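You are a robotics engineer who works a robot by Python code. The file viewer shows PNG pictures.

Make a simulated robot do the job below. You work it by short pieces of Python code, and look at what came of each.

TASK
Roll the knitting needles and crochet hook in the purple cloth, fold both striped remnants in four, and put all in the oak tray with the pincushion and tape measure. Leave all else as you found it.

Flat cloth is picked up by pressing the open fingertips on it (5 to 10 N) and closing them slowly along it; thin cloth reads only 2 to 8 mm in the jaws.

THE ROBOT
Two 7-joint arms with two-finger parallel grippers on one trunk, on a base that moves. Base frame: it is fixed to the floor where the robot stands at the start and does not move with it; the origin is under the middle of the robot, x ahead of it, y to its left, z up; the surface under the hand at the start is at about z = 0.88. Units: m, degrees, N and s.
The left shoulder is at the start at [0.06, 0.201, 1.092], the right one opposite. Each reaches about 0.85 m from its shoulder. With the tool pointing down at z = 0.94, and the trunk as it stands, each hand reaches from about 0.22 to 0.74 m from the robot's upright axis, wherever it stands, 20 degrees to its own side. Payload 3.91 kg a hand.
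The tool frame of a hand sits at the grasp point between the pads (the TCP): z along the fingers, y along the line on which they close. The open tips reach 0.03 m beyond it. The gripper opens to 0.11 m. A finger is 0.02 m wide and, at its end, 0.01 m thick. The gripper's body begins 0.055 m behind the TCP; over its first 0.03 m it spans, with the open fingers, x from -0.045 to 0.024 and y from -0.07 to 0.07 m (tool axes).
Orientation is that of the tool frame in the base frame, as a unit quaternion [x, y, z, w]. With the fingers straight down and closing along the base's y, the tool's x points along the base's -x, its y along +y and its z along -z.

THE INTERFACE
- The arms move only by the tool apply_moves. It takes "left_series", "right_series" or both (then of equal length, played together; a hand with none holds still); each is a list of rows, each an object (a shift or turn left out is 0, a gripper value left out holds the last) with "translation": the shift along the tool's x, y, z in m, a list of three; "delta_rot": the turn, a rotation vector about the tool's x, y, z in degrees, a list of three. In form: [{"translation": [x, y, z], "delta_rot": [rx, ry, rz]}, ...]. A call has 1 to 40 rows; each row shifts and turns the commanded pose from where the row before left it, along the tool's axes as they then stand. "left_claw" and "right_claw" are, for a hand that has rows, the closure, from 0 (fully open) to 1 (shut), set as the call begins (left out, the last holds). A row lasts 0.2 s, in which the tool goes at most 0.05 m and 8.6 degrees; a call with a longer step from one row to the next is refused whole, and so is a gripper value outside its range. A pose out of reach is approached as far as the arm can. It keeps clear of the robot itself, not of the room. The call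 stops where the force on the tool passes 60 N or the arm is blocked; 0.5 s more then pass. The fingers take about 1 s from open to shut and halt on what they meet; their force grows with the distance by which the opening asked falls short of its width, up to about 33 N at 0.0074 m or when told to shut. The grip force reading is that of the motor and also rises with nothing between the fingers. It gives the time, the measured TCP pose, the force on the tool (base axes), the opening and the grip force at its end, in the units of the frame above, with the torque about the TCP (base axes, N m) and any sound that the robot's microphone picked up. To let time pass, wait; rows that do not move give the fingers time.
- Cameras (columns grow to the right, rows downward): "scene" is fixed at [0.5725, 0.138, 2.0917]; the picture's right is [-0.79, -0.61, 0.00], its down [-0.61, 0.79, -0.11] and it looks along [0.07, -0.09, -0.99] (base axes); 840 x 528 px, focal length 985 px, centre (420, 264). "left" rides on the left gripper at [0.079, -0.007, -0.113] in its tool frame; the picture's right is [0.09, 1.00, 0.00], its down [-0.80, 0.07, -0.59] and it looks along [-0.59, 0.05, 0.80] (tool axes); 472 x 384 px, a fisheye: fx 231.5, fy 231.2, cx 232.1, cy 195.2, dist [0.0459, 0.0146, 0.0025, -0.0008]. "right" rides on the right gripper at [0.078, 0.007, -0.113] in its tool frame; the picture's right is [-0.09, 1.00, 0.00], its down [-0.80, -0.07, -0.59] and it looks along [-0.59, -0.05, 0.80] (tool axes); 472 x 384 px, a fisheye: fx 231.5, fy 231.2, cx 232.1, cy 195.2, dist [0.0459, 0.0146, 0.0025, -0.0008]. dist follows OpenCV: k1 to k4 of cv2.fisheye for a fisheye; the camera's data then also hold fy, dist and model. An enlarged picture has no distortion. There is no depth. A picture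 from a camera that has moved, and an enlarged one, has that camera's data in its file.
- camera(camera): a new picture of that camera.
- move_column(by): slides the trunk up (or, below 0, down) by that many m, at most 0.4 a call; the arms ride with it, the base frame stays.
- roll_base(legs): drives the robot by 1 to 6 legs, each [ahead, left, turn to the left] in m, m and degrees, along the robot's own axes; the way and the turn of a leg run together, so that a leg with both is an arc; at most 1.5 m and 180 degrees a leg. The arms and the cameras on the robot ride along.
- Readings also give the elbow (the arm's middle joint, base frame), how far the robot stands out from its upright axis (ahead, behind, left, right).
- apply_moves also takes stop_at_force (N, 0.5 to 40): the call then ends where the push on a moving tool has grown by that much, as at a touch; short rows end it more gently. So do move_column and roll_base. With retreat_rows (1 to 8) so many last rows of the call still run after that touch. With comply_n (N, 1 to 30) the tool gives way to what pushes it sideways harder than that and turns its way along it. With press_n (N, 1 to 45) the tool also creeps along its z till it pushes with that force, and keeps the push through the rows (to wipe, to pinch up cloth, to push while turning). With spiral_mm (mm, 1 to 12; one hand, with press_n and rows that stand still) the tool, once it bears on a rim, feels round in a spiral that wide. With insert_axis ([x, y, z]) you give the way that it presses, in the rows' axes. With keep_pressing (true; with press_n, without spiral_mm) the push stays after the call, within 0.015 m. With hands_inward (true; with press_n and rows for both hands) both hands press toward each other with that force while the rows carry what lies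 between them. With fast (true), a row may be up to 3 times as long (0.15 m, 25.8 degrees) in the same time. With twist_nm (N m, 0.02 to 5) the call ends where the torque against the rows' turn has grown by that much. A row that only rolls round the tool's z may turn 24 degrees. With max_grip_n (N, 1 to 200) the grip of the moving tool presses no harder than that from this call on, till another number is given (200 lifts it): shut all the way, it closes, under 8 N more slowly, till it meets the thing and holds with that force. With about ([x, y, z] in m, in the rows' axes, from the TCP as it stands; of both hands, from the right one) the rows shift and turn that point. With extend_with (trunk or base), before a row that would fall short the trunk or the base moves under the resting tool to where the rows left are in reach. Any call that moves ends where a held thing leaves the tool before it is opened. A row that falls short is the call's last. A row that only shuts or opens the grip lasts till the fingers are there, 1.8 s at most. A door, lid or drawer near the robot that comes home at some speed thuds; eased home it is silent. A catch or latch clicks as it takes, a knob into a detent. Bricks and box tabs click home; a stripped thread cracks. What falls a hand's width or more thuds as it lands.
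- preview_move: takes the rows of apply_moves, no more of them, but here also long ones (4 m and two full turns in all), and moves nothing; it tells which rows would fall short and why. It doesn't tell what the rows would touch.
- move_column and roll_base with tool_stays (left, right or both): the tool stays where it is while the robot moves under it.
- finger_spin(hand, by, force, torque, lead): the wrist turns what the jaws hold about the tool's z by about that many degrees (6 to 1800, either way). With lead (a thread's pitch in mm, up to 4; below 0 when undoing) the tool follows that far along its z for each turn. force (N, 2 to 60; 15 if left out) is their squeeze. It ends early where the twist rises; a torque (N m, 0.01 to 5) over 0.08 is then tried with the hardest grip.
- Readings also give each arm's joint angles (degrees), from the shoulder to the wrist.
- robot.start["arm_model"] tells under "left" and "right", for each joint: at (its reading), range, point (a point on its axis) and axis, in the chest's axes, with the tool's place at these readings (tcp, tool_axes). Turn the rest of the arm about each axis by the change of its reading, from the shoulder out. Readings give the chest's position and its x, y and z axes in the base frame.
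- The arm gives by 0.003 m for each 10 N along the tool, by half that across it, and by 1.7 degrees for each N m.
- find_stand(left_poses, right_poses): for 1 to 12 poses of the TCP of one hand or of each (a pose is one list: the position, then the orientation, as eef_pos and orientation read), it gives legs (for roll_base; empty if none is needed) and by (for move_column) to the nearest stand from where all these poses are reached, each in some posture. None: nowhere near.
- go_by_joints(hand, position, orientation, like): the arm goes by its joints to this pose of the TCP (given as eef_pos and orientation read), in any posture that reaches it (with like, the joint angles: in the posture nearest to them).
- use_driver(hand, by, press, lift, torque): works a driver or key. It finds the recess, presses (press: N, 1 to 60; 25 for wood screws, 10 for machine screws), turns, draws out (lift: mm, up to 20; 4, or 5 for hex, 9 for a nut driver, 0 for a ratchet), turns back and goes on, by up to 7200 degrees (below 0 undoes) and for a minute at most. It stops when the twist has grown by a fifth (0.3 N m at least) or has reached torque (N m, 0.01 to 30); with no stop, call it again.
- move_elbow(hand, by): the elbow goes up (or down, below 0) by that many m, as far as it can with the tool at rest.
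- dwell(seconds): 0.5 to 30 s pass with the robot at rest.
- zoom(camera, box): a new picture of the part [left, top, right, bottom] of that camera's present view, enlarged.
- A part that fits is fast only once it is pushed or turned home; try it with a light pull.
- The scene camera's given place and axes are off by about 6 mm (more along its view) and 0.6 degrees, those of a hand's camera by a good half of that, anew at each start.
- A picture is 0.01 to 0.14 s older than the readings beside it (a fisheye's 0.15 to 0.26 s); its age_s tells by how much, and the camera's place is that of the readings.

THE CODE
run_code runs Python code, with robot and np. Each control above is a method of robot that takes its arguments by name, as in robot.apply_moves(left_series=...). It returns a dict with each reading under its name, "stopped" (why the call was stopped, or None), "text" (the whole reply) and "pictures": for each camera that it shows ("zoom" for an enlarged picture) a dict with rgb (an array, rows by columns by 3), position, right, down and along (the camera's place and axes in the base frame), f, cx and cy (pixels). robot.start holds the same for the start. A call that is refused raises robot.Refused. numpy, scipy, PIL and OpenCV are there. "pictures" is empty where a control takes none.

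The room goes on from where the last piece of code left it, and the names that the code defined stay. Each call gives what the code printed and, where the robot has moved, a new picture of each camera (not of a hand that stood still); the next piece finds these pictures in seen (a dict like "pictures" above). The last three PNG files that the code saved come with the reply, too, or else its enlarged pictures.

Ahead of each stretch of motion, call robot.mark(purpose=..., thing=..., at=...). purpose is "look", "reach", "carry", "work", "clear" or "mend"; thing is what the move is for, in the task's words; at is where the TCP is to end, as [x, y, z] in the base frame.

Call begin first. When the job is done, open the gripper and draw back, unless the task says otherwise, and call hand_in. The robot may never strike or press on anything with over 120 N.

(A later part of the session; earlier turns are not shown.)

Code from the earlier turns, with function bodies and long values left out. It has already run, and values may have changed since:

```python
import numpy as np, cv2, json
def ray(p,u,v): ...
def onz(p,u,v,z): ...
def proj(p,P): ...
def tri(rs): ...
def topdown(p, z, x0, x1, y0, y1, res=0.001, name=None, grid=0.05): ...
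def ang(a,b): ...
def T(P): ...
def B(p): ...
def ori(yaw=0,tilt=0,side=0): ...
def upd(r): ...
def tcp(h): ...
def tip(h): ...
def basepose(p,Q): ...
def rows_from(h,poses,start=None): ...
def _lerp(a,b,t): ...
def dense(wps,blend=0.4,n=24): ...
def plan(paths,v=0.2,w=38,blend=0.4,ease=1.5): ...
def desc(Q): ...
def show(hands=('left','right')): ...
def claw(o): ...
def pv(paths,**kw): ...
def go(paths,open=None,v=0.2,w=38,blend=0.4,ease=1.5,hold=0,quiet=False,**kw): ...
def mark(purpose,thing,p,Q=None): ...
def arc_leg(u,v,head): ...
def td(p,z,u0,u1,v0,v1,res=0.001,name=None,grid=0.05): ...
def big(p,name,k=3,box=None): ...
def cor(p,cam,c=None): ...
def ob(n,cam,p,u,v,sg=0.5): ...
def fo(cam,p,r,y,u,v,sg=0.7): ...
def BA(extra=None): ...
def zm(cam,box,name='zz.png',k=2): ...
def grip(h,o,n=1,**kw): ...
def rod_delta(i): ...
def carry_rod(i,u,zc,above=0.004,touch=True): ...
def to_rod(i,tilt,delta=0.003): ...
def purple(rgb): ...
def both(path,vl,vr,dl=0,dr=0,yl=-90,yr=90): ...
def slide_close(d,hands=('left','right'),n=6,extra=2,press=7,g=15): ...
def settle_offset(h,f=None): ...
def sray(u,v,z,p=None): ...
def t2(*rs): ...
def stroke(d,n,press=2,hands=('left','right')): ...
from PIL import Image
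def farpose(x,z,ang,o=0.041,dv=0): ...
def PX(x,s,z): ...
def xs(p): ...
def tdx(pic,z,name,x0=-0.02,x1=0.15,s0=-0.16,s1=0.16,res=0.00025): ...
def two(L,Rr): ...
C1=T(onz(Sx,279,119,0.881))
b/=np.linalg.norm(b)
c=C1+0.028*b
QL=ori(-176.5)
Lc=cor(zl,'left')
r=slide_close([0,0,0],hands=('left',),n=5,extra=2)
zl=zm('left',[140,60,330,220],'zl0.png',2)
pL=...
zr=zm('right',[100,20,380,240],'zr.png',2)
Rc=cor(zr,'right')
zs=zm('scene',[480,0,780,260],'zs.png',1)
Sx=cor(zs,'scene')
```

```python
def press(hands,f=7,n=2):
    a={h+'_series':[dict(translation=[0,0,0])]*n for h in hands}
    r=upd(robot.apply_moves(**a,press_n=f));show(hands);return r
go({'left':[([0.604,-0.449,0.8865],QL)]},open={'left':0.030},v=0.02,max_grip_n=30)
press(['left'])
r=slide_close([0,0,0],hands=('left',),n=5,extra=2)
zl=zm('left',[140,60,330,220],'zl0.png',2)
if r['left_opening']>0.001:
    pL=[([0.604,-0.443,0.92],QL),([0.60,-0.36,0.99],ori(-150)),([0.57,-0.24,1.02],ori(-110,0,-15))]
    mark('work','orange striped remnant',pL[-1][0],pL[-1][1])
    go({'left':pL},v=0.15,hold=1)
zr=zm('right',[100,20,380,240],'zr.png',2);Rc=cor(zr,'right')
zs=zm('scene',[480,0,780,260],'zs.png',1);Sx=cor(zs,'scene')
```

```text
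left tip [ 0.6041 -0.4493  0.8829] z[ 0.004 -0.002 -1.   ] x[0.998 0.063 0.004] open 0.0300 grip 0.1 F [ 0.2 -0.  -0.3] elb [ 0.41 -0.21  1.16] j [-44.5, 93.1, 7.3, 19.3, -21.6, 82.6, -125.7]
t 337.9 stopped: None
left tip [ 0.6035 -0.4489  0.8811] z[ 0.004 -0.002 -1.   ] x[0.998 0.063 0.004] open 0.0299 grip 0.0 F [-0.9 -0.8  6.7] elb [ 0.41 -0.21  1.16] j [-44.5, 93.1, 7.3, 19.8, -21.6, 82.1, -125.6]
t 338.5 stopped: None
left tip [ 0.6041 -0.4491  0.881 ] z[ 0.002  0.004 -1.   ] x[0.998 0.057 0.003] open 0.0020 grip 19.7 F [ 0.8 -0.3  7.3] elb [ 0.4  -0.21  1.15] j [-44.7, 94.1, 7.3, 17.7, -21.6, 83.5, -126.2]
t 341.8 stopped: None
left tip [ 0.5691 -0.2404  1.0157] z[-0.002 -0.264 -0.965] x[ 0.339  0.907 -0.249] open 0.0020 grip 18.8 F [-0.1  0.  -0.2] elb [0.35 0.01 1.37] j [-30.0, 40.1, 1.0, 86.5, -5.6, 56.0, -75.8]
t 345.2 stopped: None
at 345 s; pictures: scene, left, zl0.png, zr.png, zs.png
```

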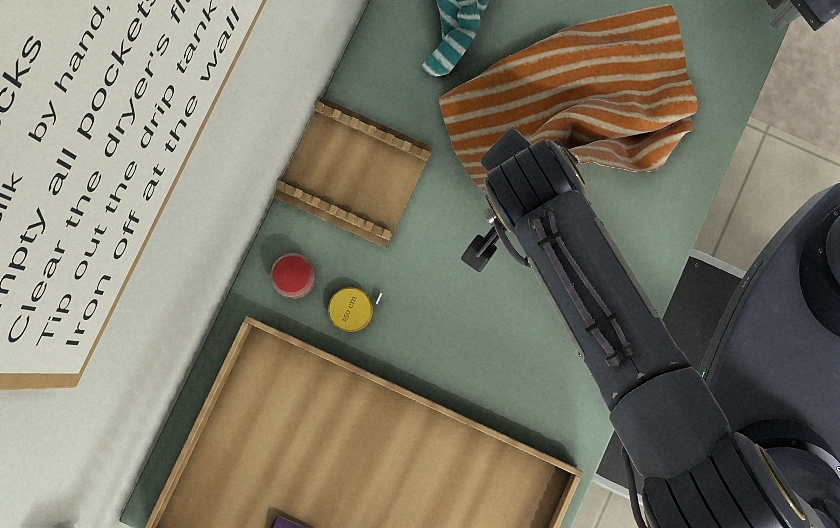

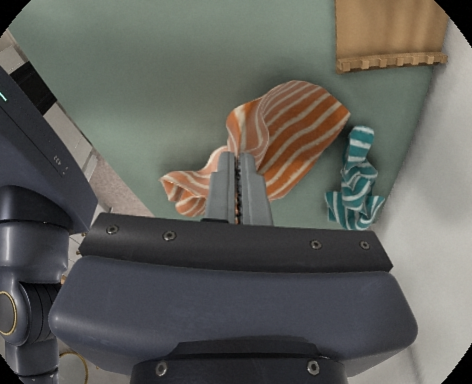

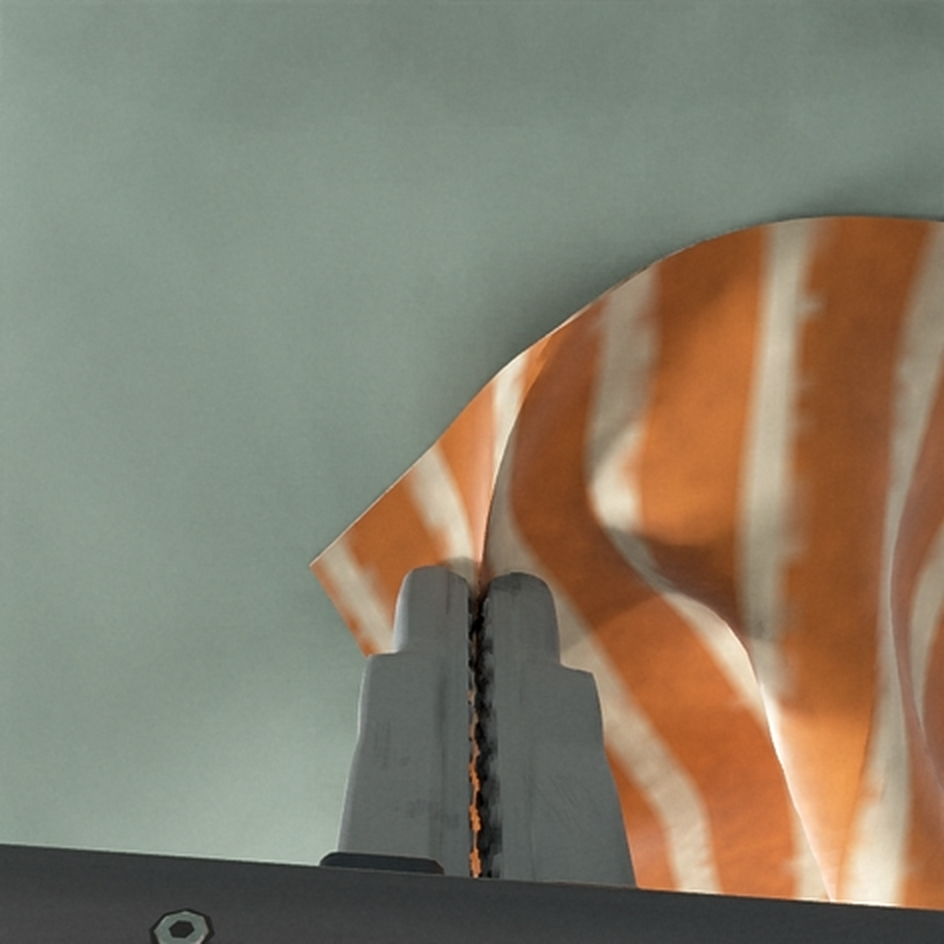

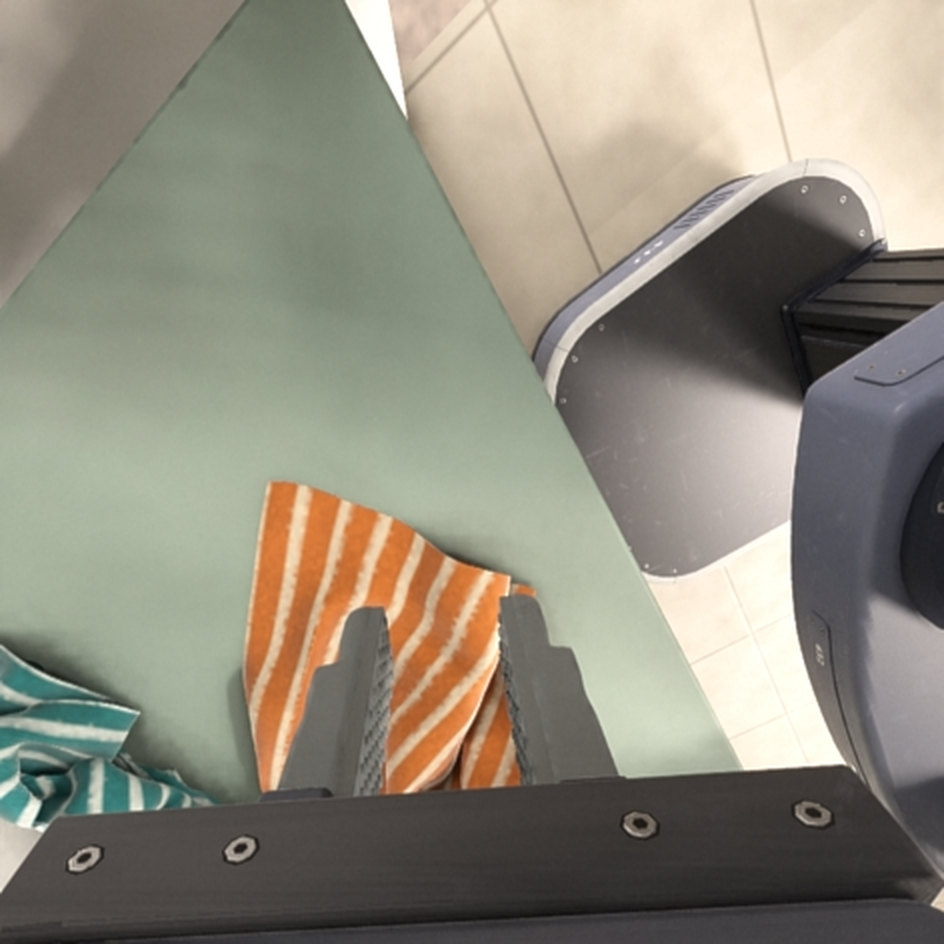

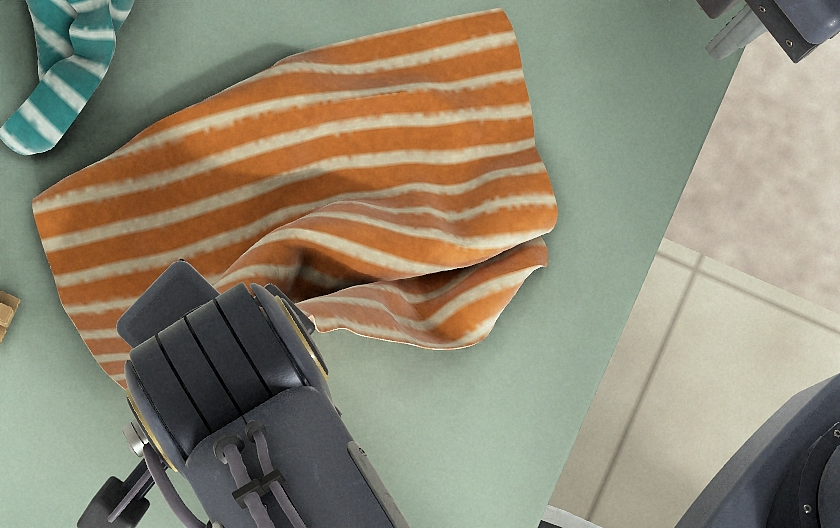

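```python
for n,p in dict(C4=(33,203),C3=(503,10),C2=(487,342),P=(547,265)).items(): print(n,T(onz(Sx,*p,0.881)))
zl=zm('left',[150,60,370,230],'zl.png',2);Lc=cor(zl,'left')
td(Sx,0.882,0.36,0.74,-0.58,-0.18,res=0.0004,grid=0.02,name='ms.png');
z=zm('scene',[610,100,710,190],'zs.png',1);Sz=cor(z,'scene')
```

```text
C4 [ 0.718  -0.3082  0.881 ]
C3 [ 0.5042 -0.5427  0.881 ]
C2 [ 0.4298 -0.3457  0.881 ]
P [ 0.4155 -0.4053  0.881 ]
at 345 s; pictures: zl.png, ms.png, zs.png
```

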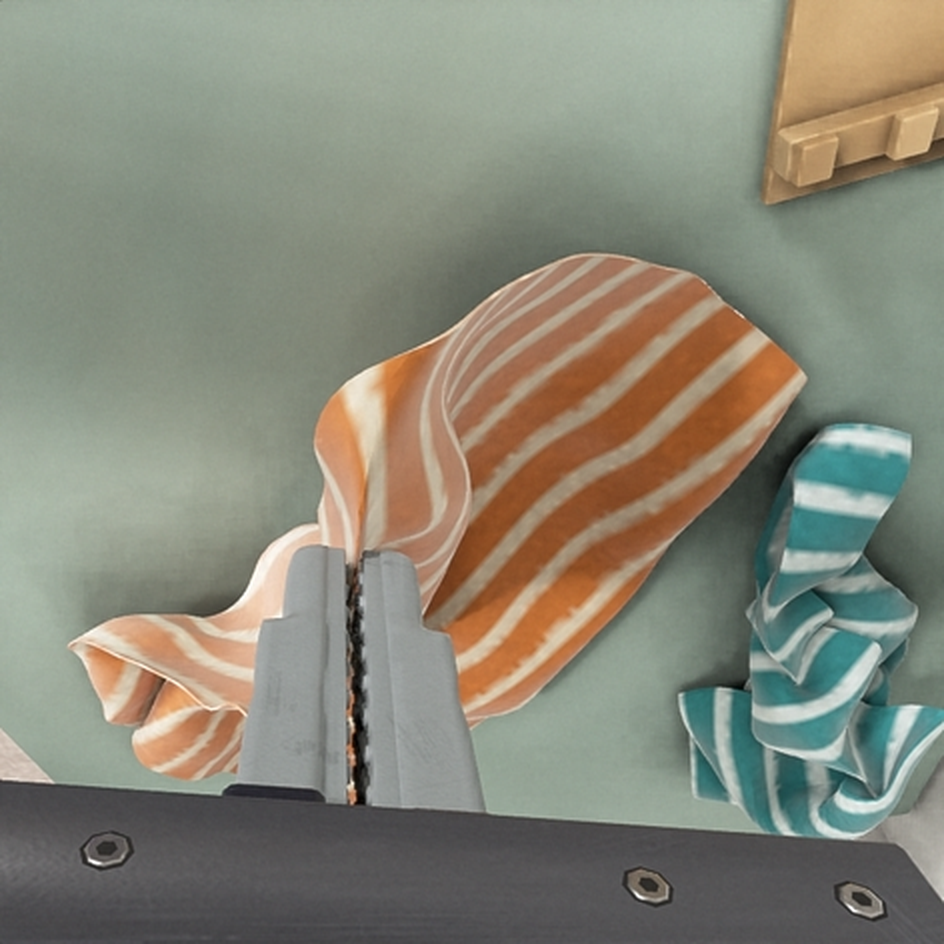

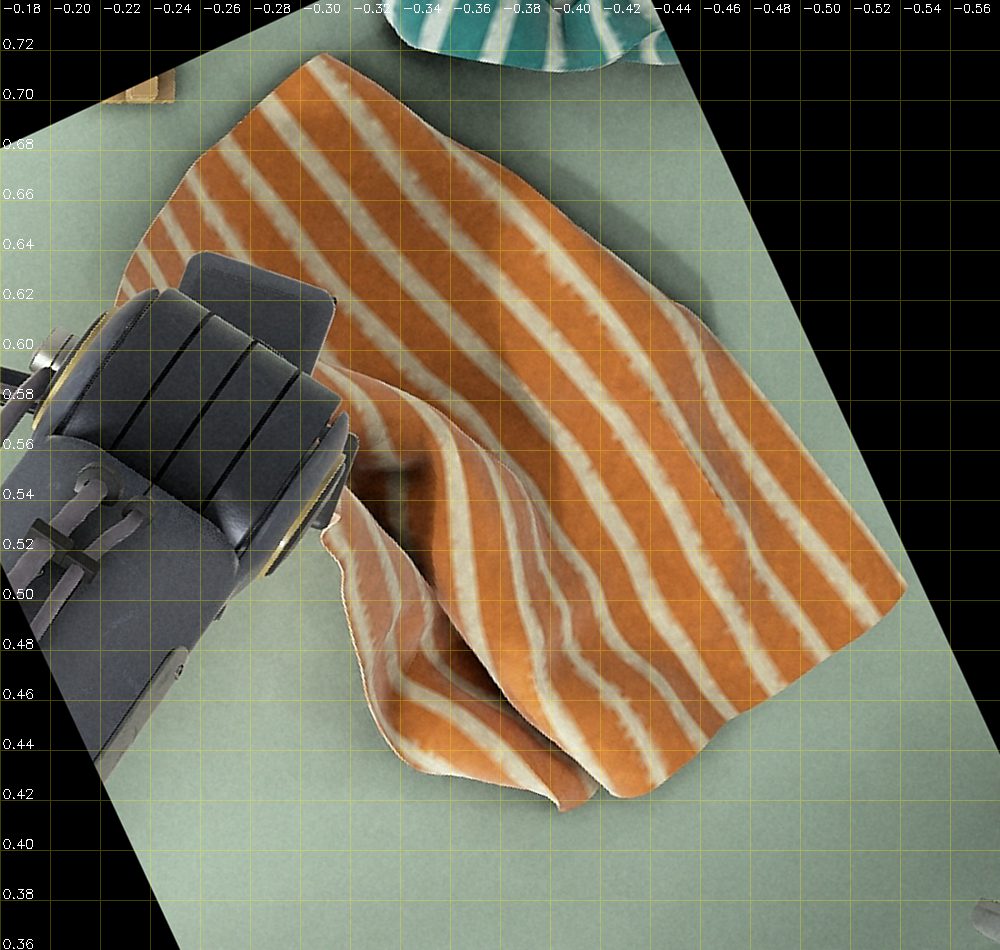

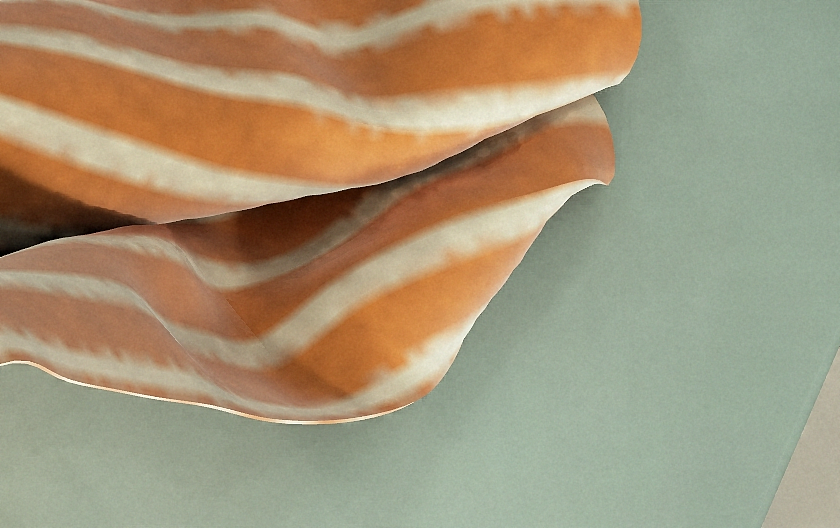

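```python
QR=ori(92)
C4=np.array([0.718,-0.3082,0.881]);b=np.array([-1,-0.03,0]);c=C4+0.023*b
pR=[([0.58,-0.44,1.03],ori(80)),([0.69,-0.33,0.96],QR),([c[0],c[1],0.925],QR)]
pL=[([0.55,-0.22,1.02],ori(-103,0,-20)),([0.535,-0.205,1.02],ori(-98,0,-24)),([0.53,-0.20,1.02],ori(-95,0,-25))]
mark('reach','orange striped remnant',c,QR)
go({'right':pR,'left':pL},open={'right':0.028},v=0.18,hold=1)
zr=zm('right',[150,70,320,220],'zr.png',2);Rc=cor(zr,'right')
td(Rc,0.882,0.64,0.78,-0.38,-0.24,res=0.0002,grid=0.01,name='m.png');print(c)
```

```text
right tip [ 0.6954 -0.31    0.9243] z[ 0.001 -0.007 -1.   ] x[ 0.029 -1.     0.007] open 0.0298 grip 0.1 F [-0.2  0.  -0.2] elb [ 0.43 -0.42  1.3 ] j [-7.1, 53.3, 5.2, 68.6, -27.2, 64.6, -68.3]
left tip [ 0.5296 -0.199   1.0206] z[-0.005 -0.42  -0.908] x[ 0.087  0.904 -0.419] open 0.0020 grip 18.2 F [ 0.1 -0.  -0.3] elb [0.32 0.07 1.39] j [-22.3, 28.8, 2.5, 102.4, 4.4, 47.1, -73.5]
t 348.9 stopped: None
[ 0.695  -0.3089  0.881 ]
at 349 s; pictures: scene, right, left, zr.png, m.png
```

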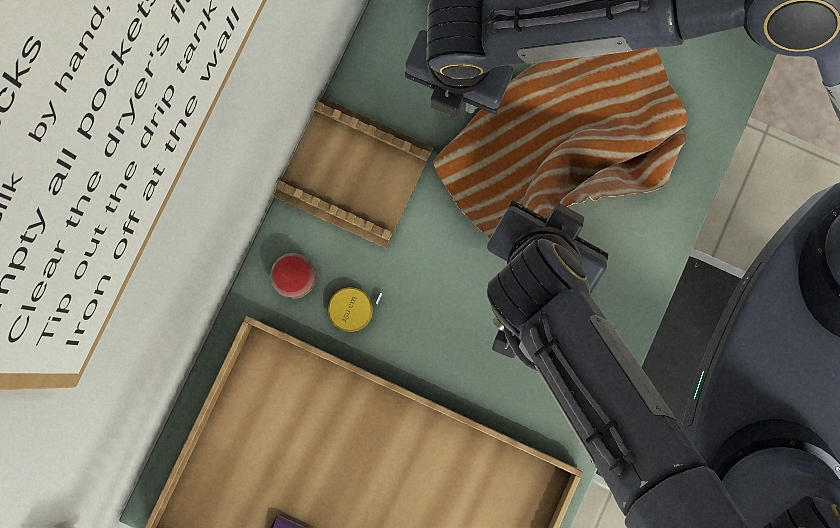

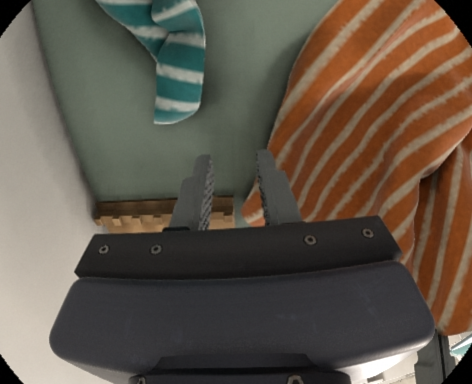

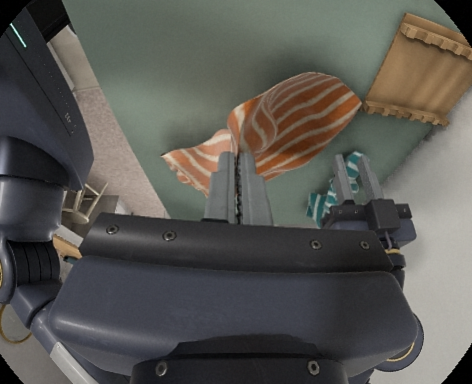

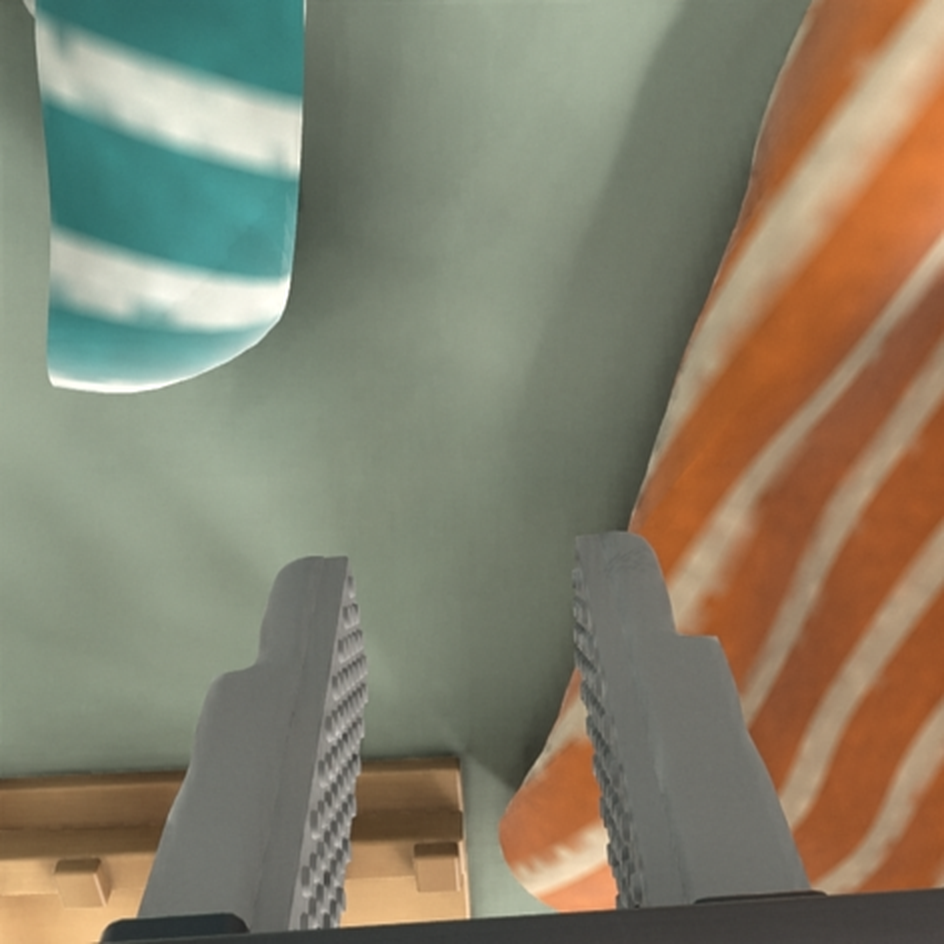

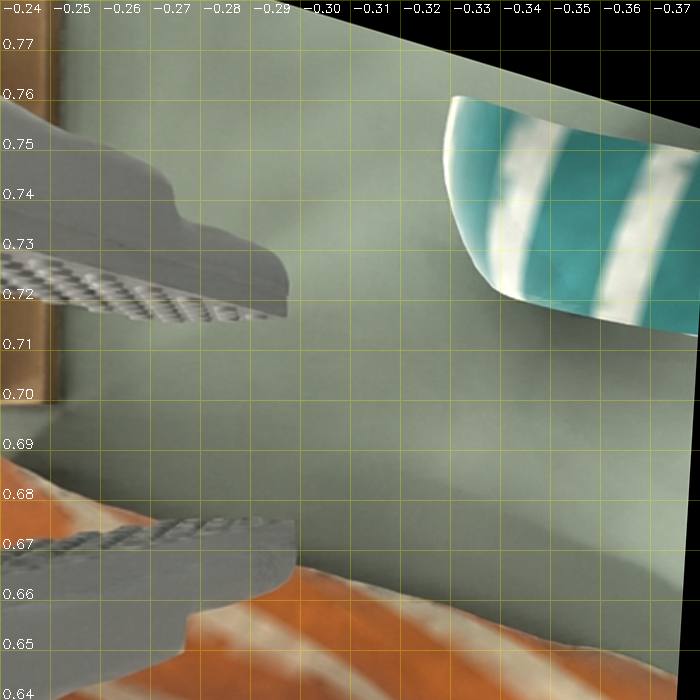

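```python
z=zm('scene',[400,120,500,220],'zs.png',1);Sz=cor(z,'scene')
zl=zm('left',[300,55,400,150],'zl.png',2);Lc=cor(zl,'left')
zl2=zm('left',[140,110,260,215],'zl2.png',2);Lc2=cor(zl2,'left')
```

```text
at 349 s; pictures: zs.png, zl.png, zl2.png
```

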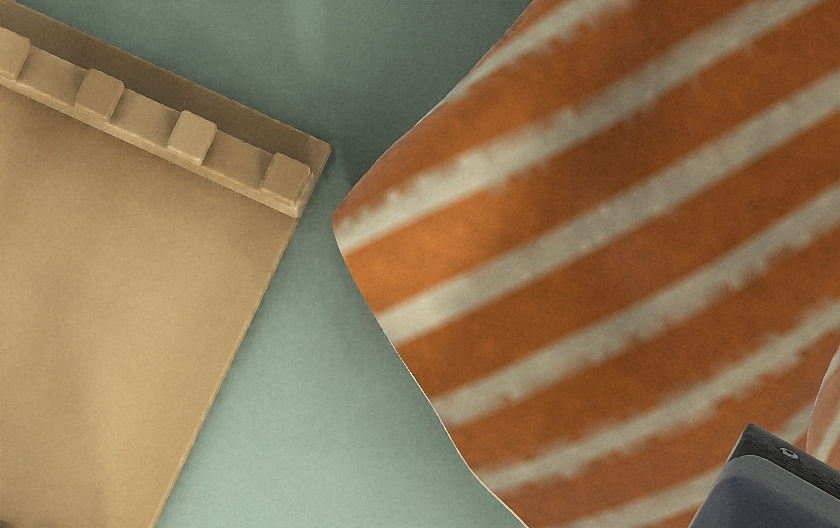

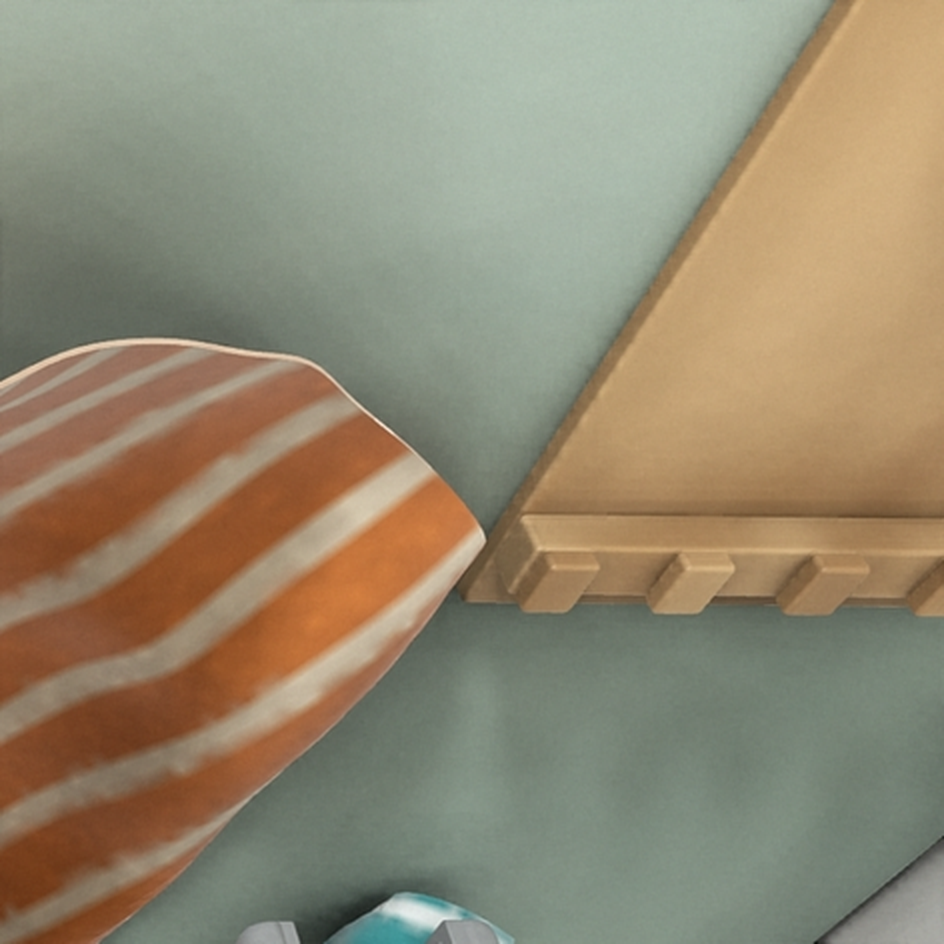

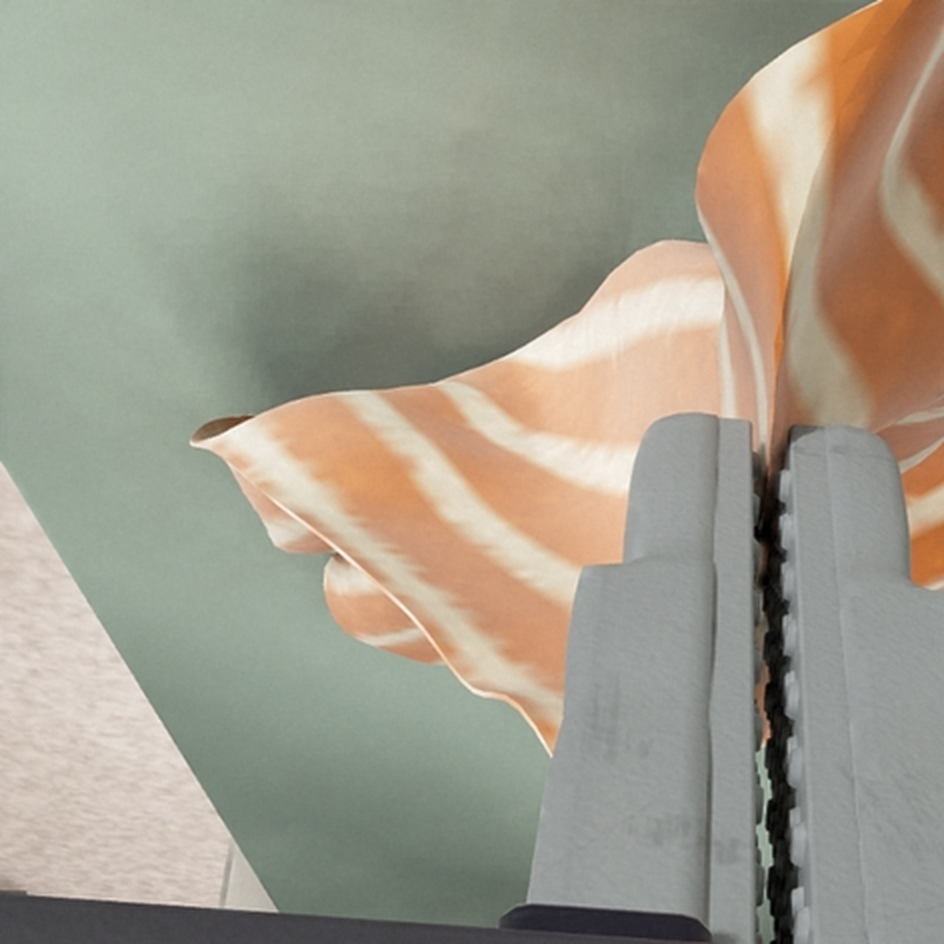

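```python
for j in robot.start['arm_model']['left']['joints'] if 'joints' in robot.start['arm_model']['left'] else []: print(j['range'],end=' ')
print(list(robot.start['arm_model']['left'].keys()) if isinstance(robot.start['arm_model']['left'],dict) else robot.start['arm_model']['left'])
for z,s in [(1.25,-25),(1.32,-25),(1.32,-45)]:
    print(z,s);pv({'left':[([0.53,-0.18,z],ori(-90,0,s))]})
print(Image.fromarray(Sz['rgb']).size)
```

```text
['at', 'range', 'point', 'axis', 'slides', 'tcp', 'tool_axes']
1.25 -25
rows 8 every row is in reach
1.32 -25
rows 9 every row is in reach
1.32 -45
rows 9 every row is in reach
(840, 528)
at 349 s; pictures: scene
```

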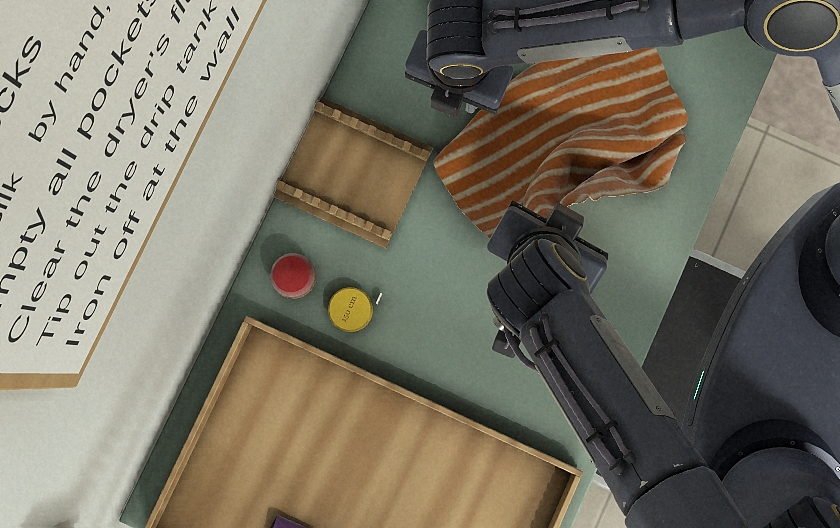

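```python
pL=[([0.525,-0.19,1.15],ori(-92,0,-25)),([0.52,-0.16,1.31],ori(-90,0,-25))]
pR=[([0.66,-0.36,1.00],ori(91,0,25)),([0.55,-0.36,1.05],ori(90,0,55))]
pv({'left':pL,'right':pR},v=0.16)
mark('work','orange striped remnant',pL[-1][0],pL[-1][1])
go({'left':pL,'right':pR},v=0.16,hold=2)
Rf=cor(robot.camera(camera='right')['pictures']['right'],'right');big(Rf,'zr.png',2)
zs=zm('scene',[430,100,700,330],'zs.png',1);Sx=cor(zs,'scene')
zl=zm('left',[140,20,340,200],'zl.png',2);Lc=cor(zl,'left')
```

```text
rows 11 every row is in reach
left tip [ 0.5186 -0.1602  1.3101] z[ 0.009 -0.421 -0.907] x[ 0.     0.907 -0.421] open 0.0020 grip 18.6 F [ 0.1 -0.  -0.6] elb [0.26 0.08 1.41] j [-31.4, 18.6, 2.1, 61.2, 3.1, 97.1, -56.1]
right tip [ 0.5505 -0.3616  1.0505] z[-0.002  0.819 -0.573] x[-0.004 -0.573 -0.819] open 0.0298 grip 0.1 F [-0.  -0.2 -0.2] elb [ 0.28 -0.58  1.34] j [42.4, 27.3, 31.8, 97.0, 21.4, 69.1, -111.9]
t 351.6 stopped: None
at 353 s; pictures: scene, right, left, zr.png, zs.png, zl.png
```

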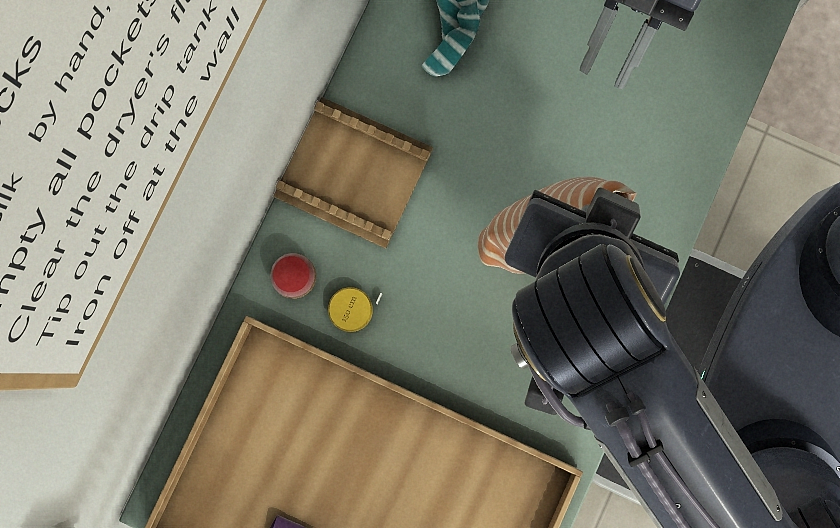

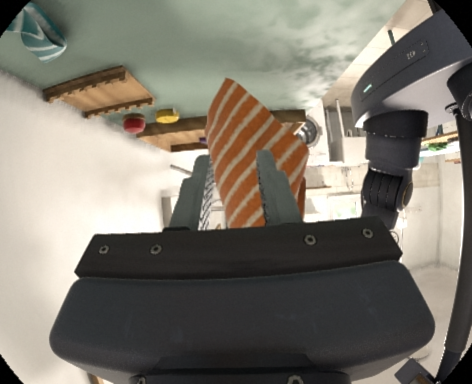

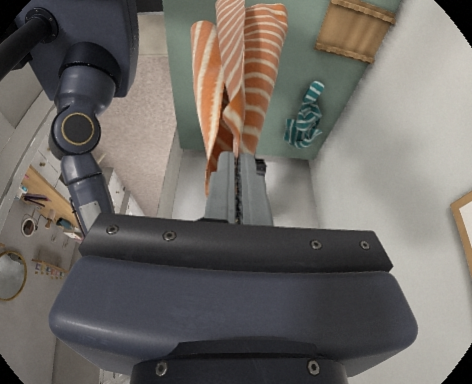

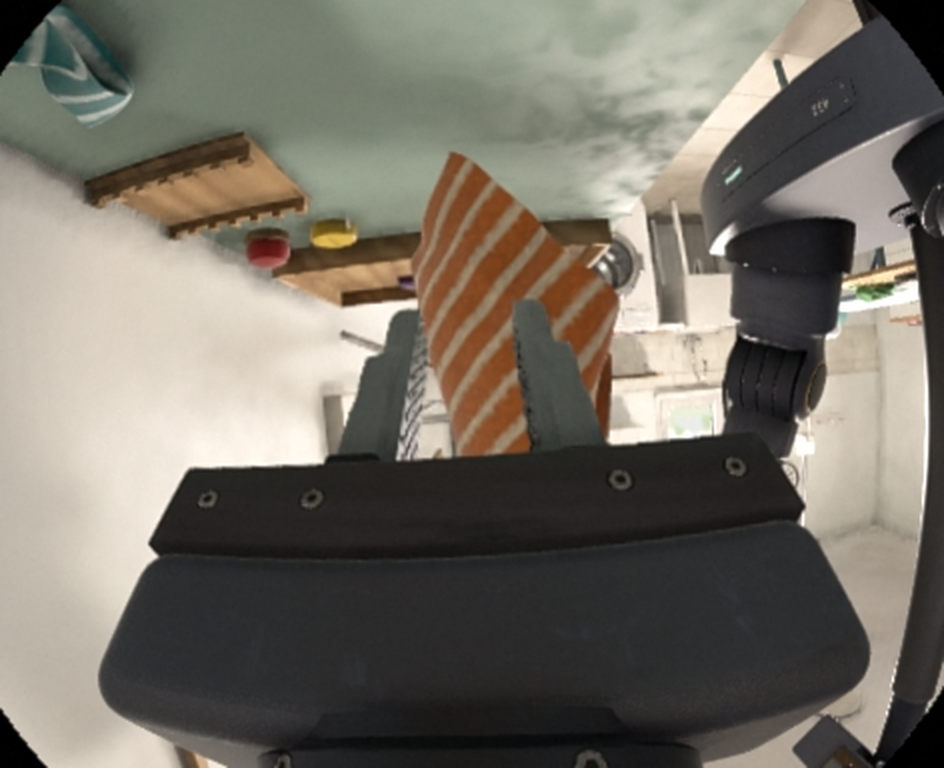

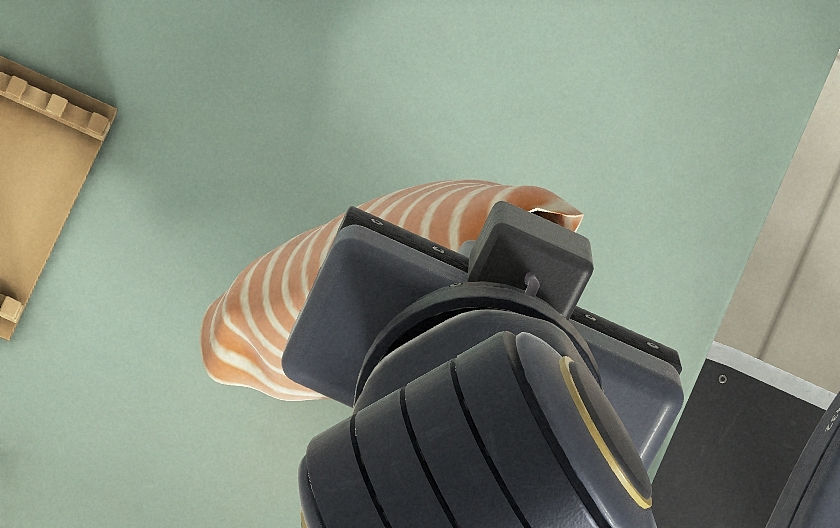

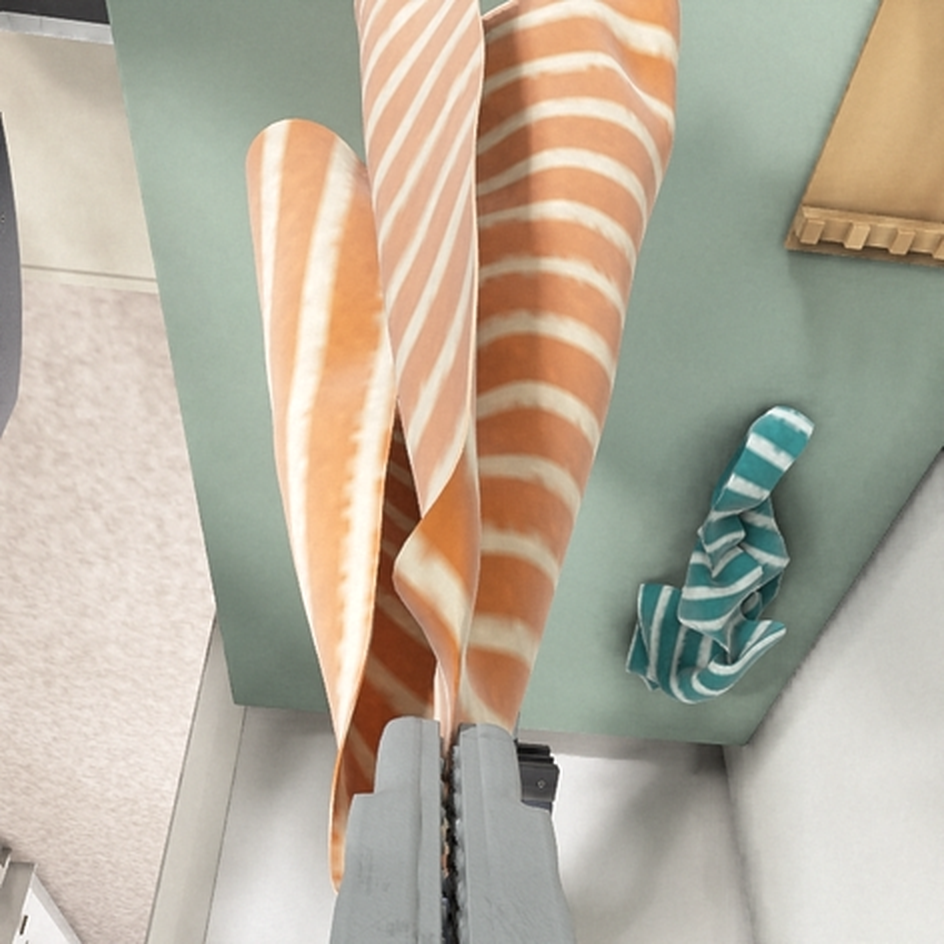

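```python
zl=zm('left',[170,0,310,110],'zl.png',2);Lc=cor(zl,'left')
zr=zm('right',[180,60,330,230],'zr.png',2);Rc=cor(zr,'right')
print(T(Lc['position']),T(Rc['position']))
```

```text
[ 0.508  -0.0269  1.4072] [ 0.5459 -0.52    1.0637]
at 355 s; pictures: zl.png, zr.png
```

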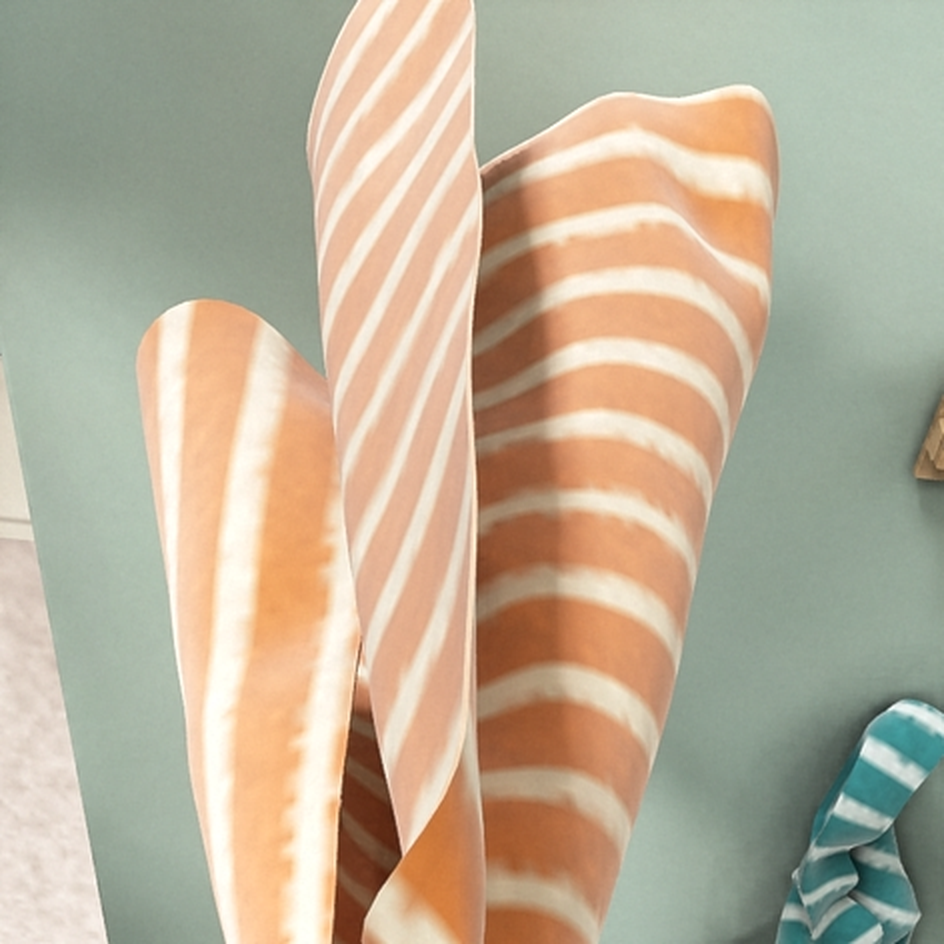

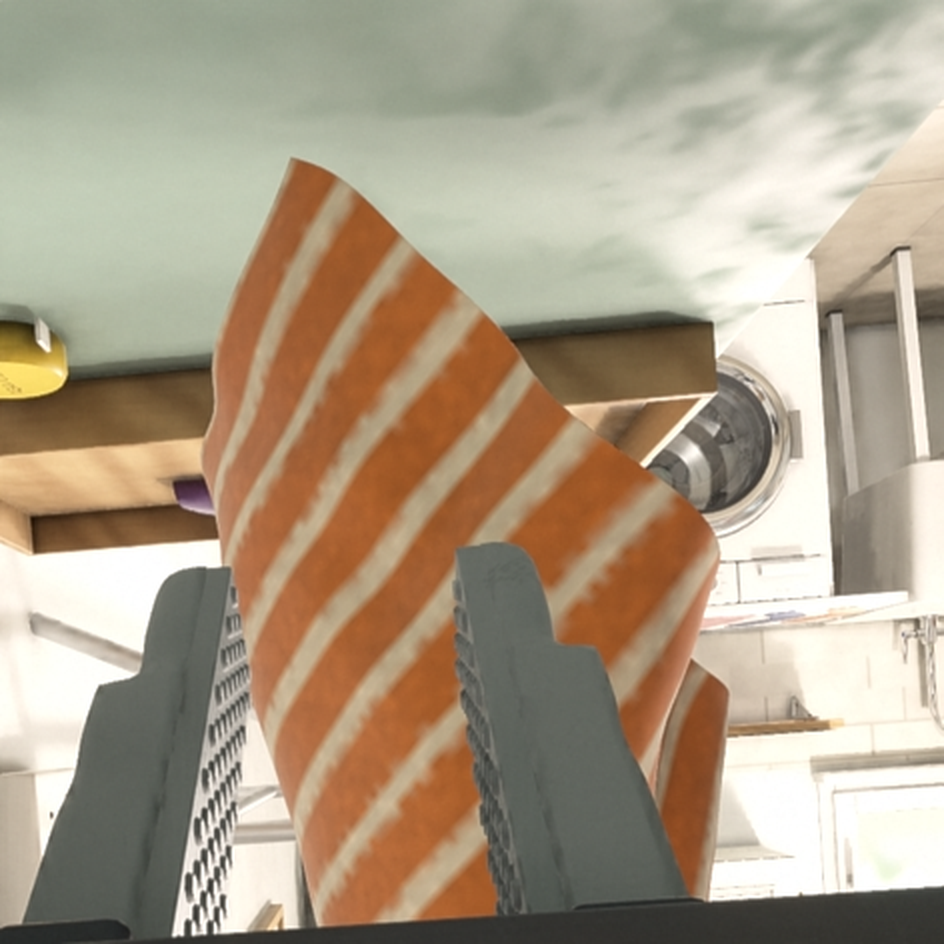

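```python
pL=[([0.53,-0.14,1.31],ori(-30,0,-15)),([0.54,-0.12,1.31],ori(30,0,-10)),([0.54,-0.10,1.31],ori(90,0,-15))]
pR=[([0.55,-0.35,1.055],ori(90,0,55)),([0.55,-0.34,1.06],ori(90,0,55)),([0.55,-0.33,1.065],ori(90,0,55))]
pv({'left':pL,'right':pR},v=0.16)
mark('work','orange striped remnant',pL[-1][0],pL[-1][1])
go({'left':pL,'right':pR},v=0.16,w=42,hold=2)
zr=zm('right',[140,40,340,230],'zr.png',2);Rc=cor(zr,'right')
zs=zm('scene',[400,130,670,360],'zs.png',1);Sx=cor(zs,'scene')
zl=zm('left',[140,20,340,200],'zl.png',2);Lc=cor(zl,'left')
```

```text
rows 26 every row is in reach
left tip [ 0.5402 -0.1004  1.3095] z[-0.003 -0.261 -0.965] x[-0.004 -0.965  0.261] open 0.0020 grip 18.4 F [ 0.1 -0.  -0.4] elb [0.26 0.03 1.42] j [-46.4, 23.8, -30.7, 52.7, 7.5, 107.9, 109.9]
right tip [ 0.55   -0.3292  1.065 ] z[ 0.001  0.821 -0.571] x[ 0.003 -0.571 -0.821] open 0.0298 grip 0.1 F [-0.3  0.1 -0.2] elb [ 0.28 -0.57  1.35] j [39.4, 25.7, 33.4, 99.2, 23.0, 66.0, -109.0]
t 360.4 stopped: None
at 362 s; pictures: scene, right, left, zr.png, zs.png, zl.png
```

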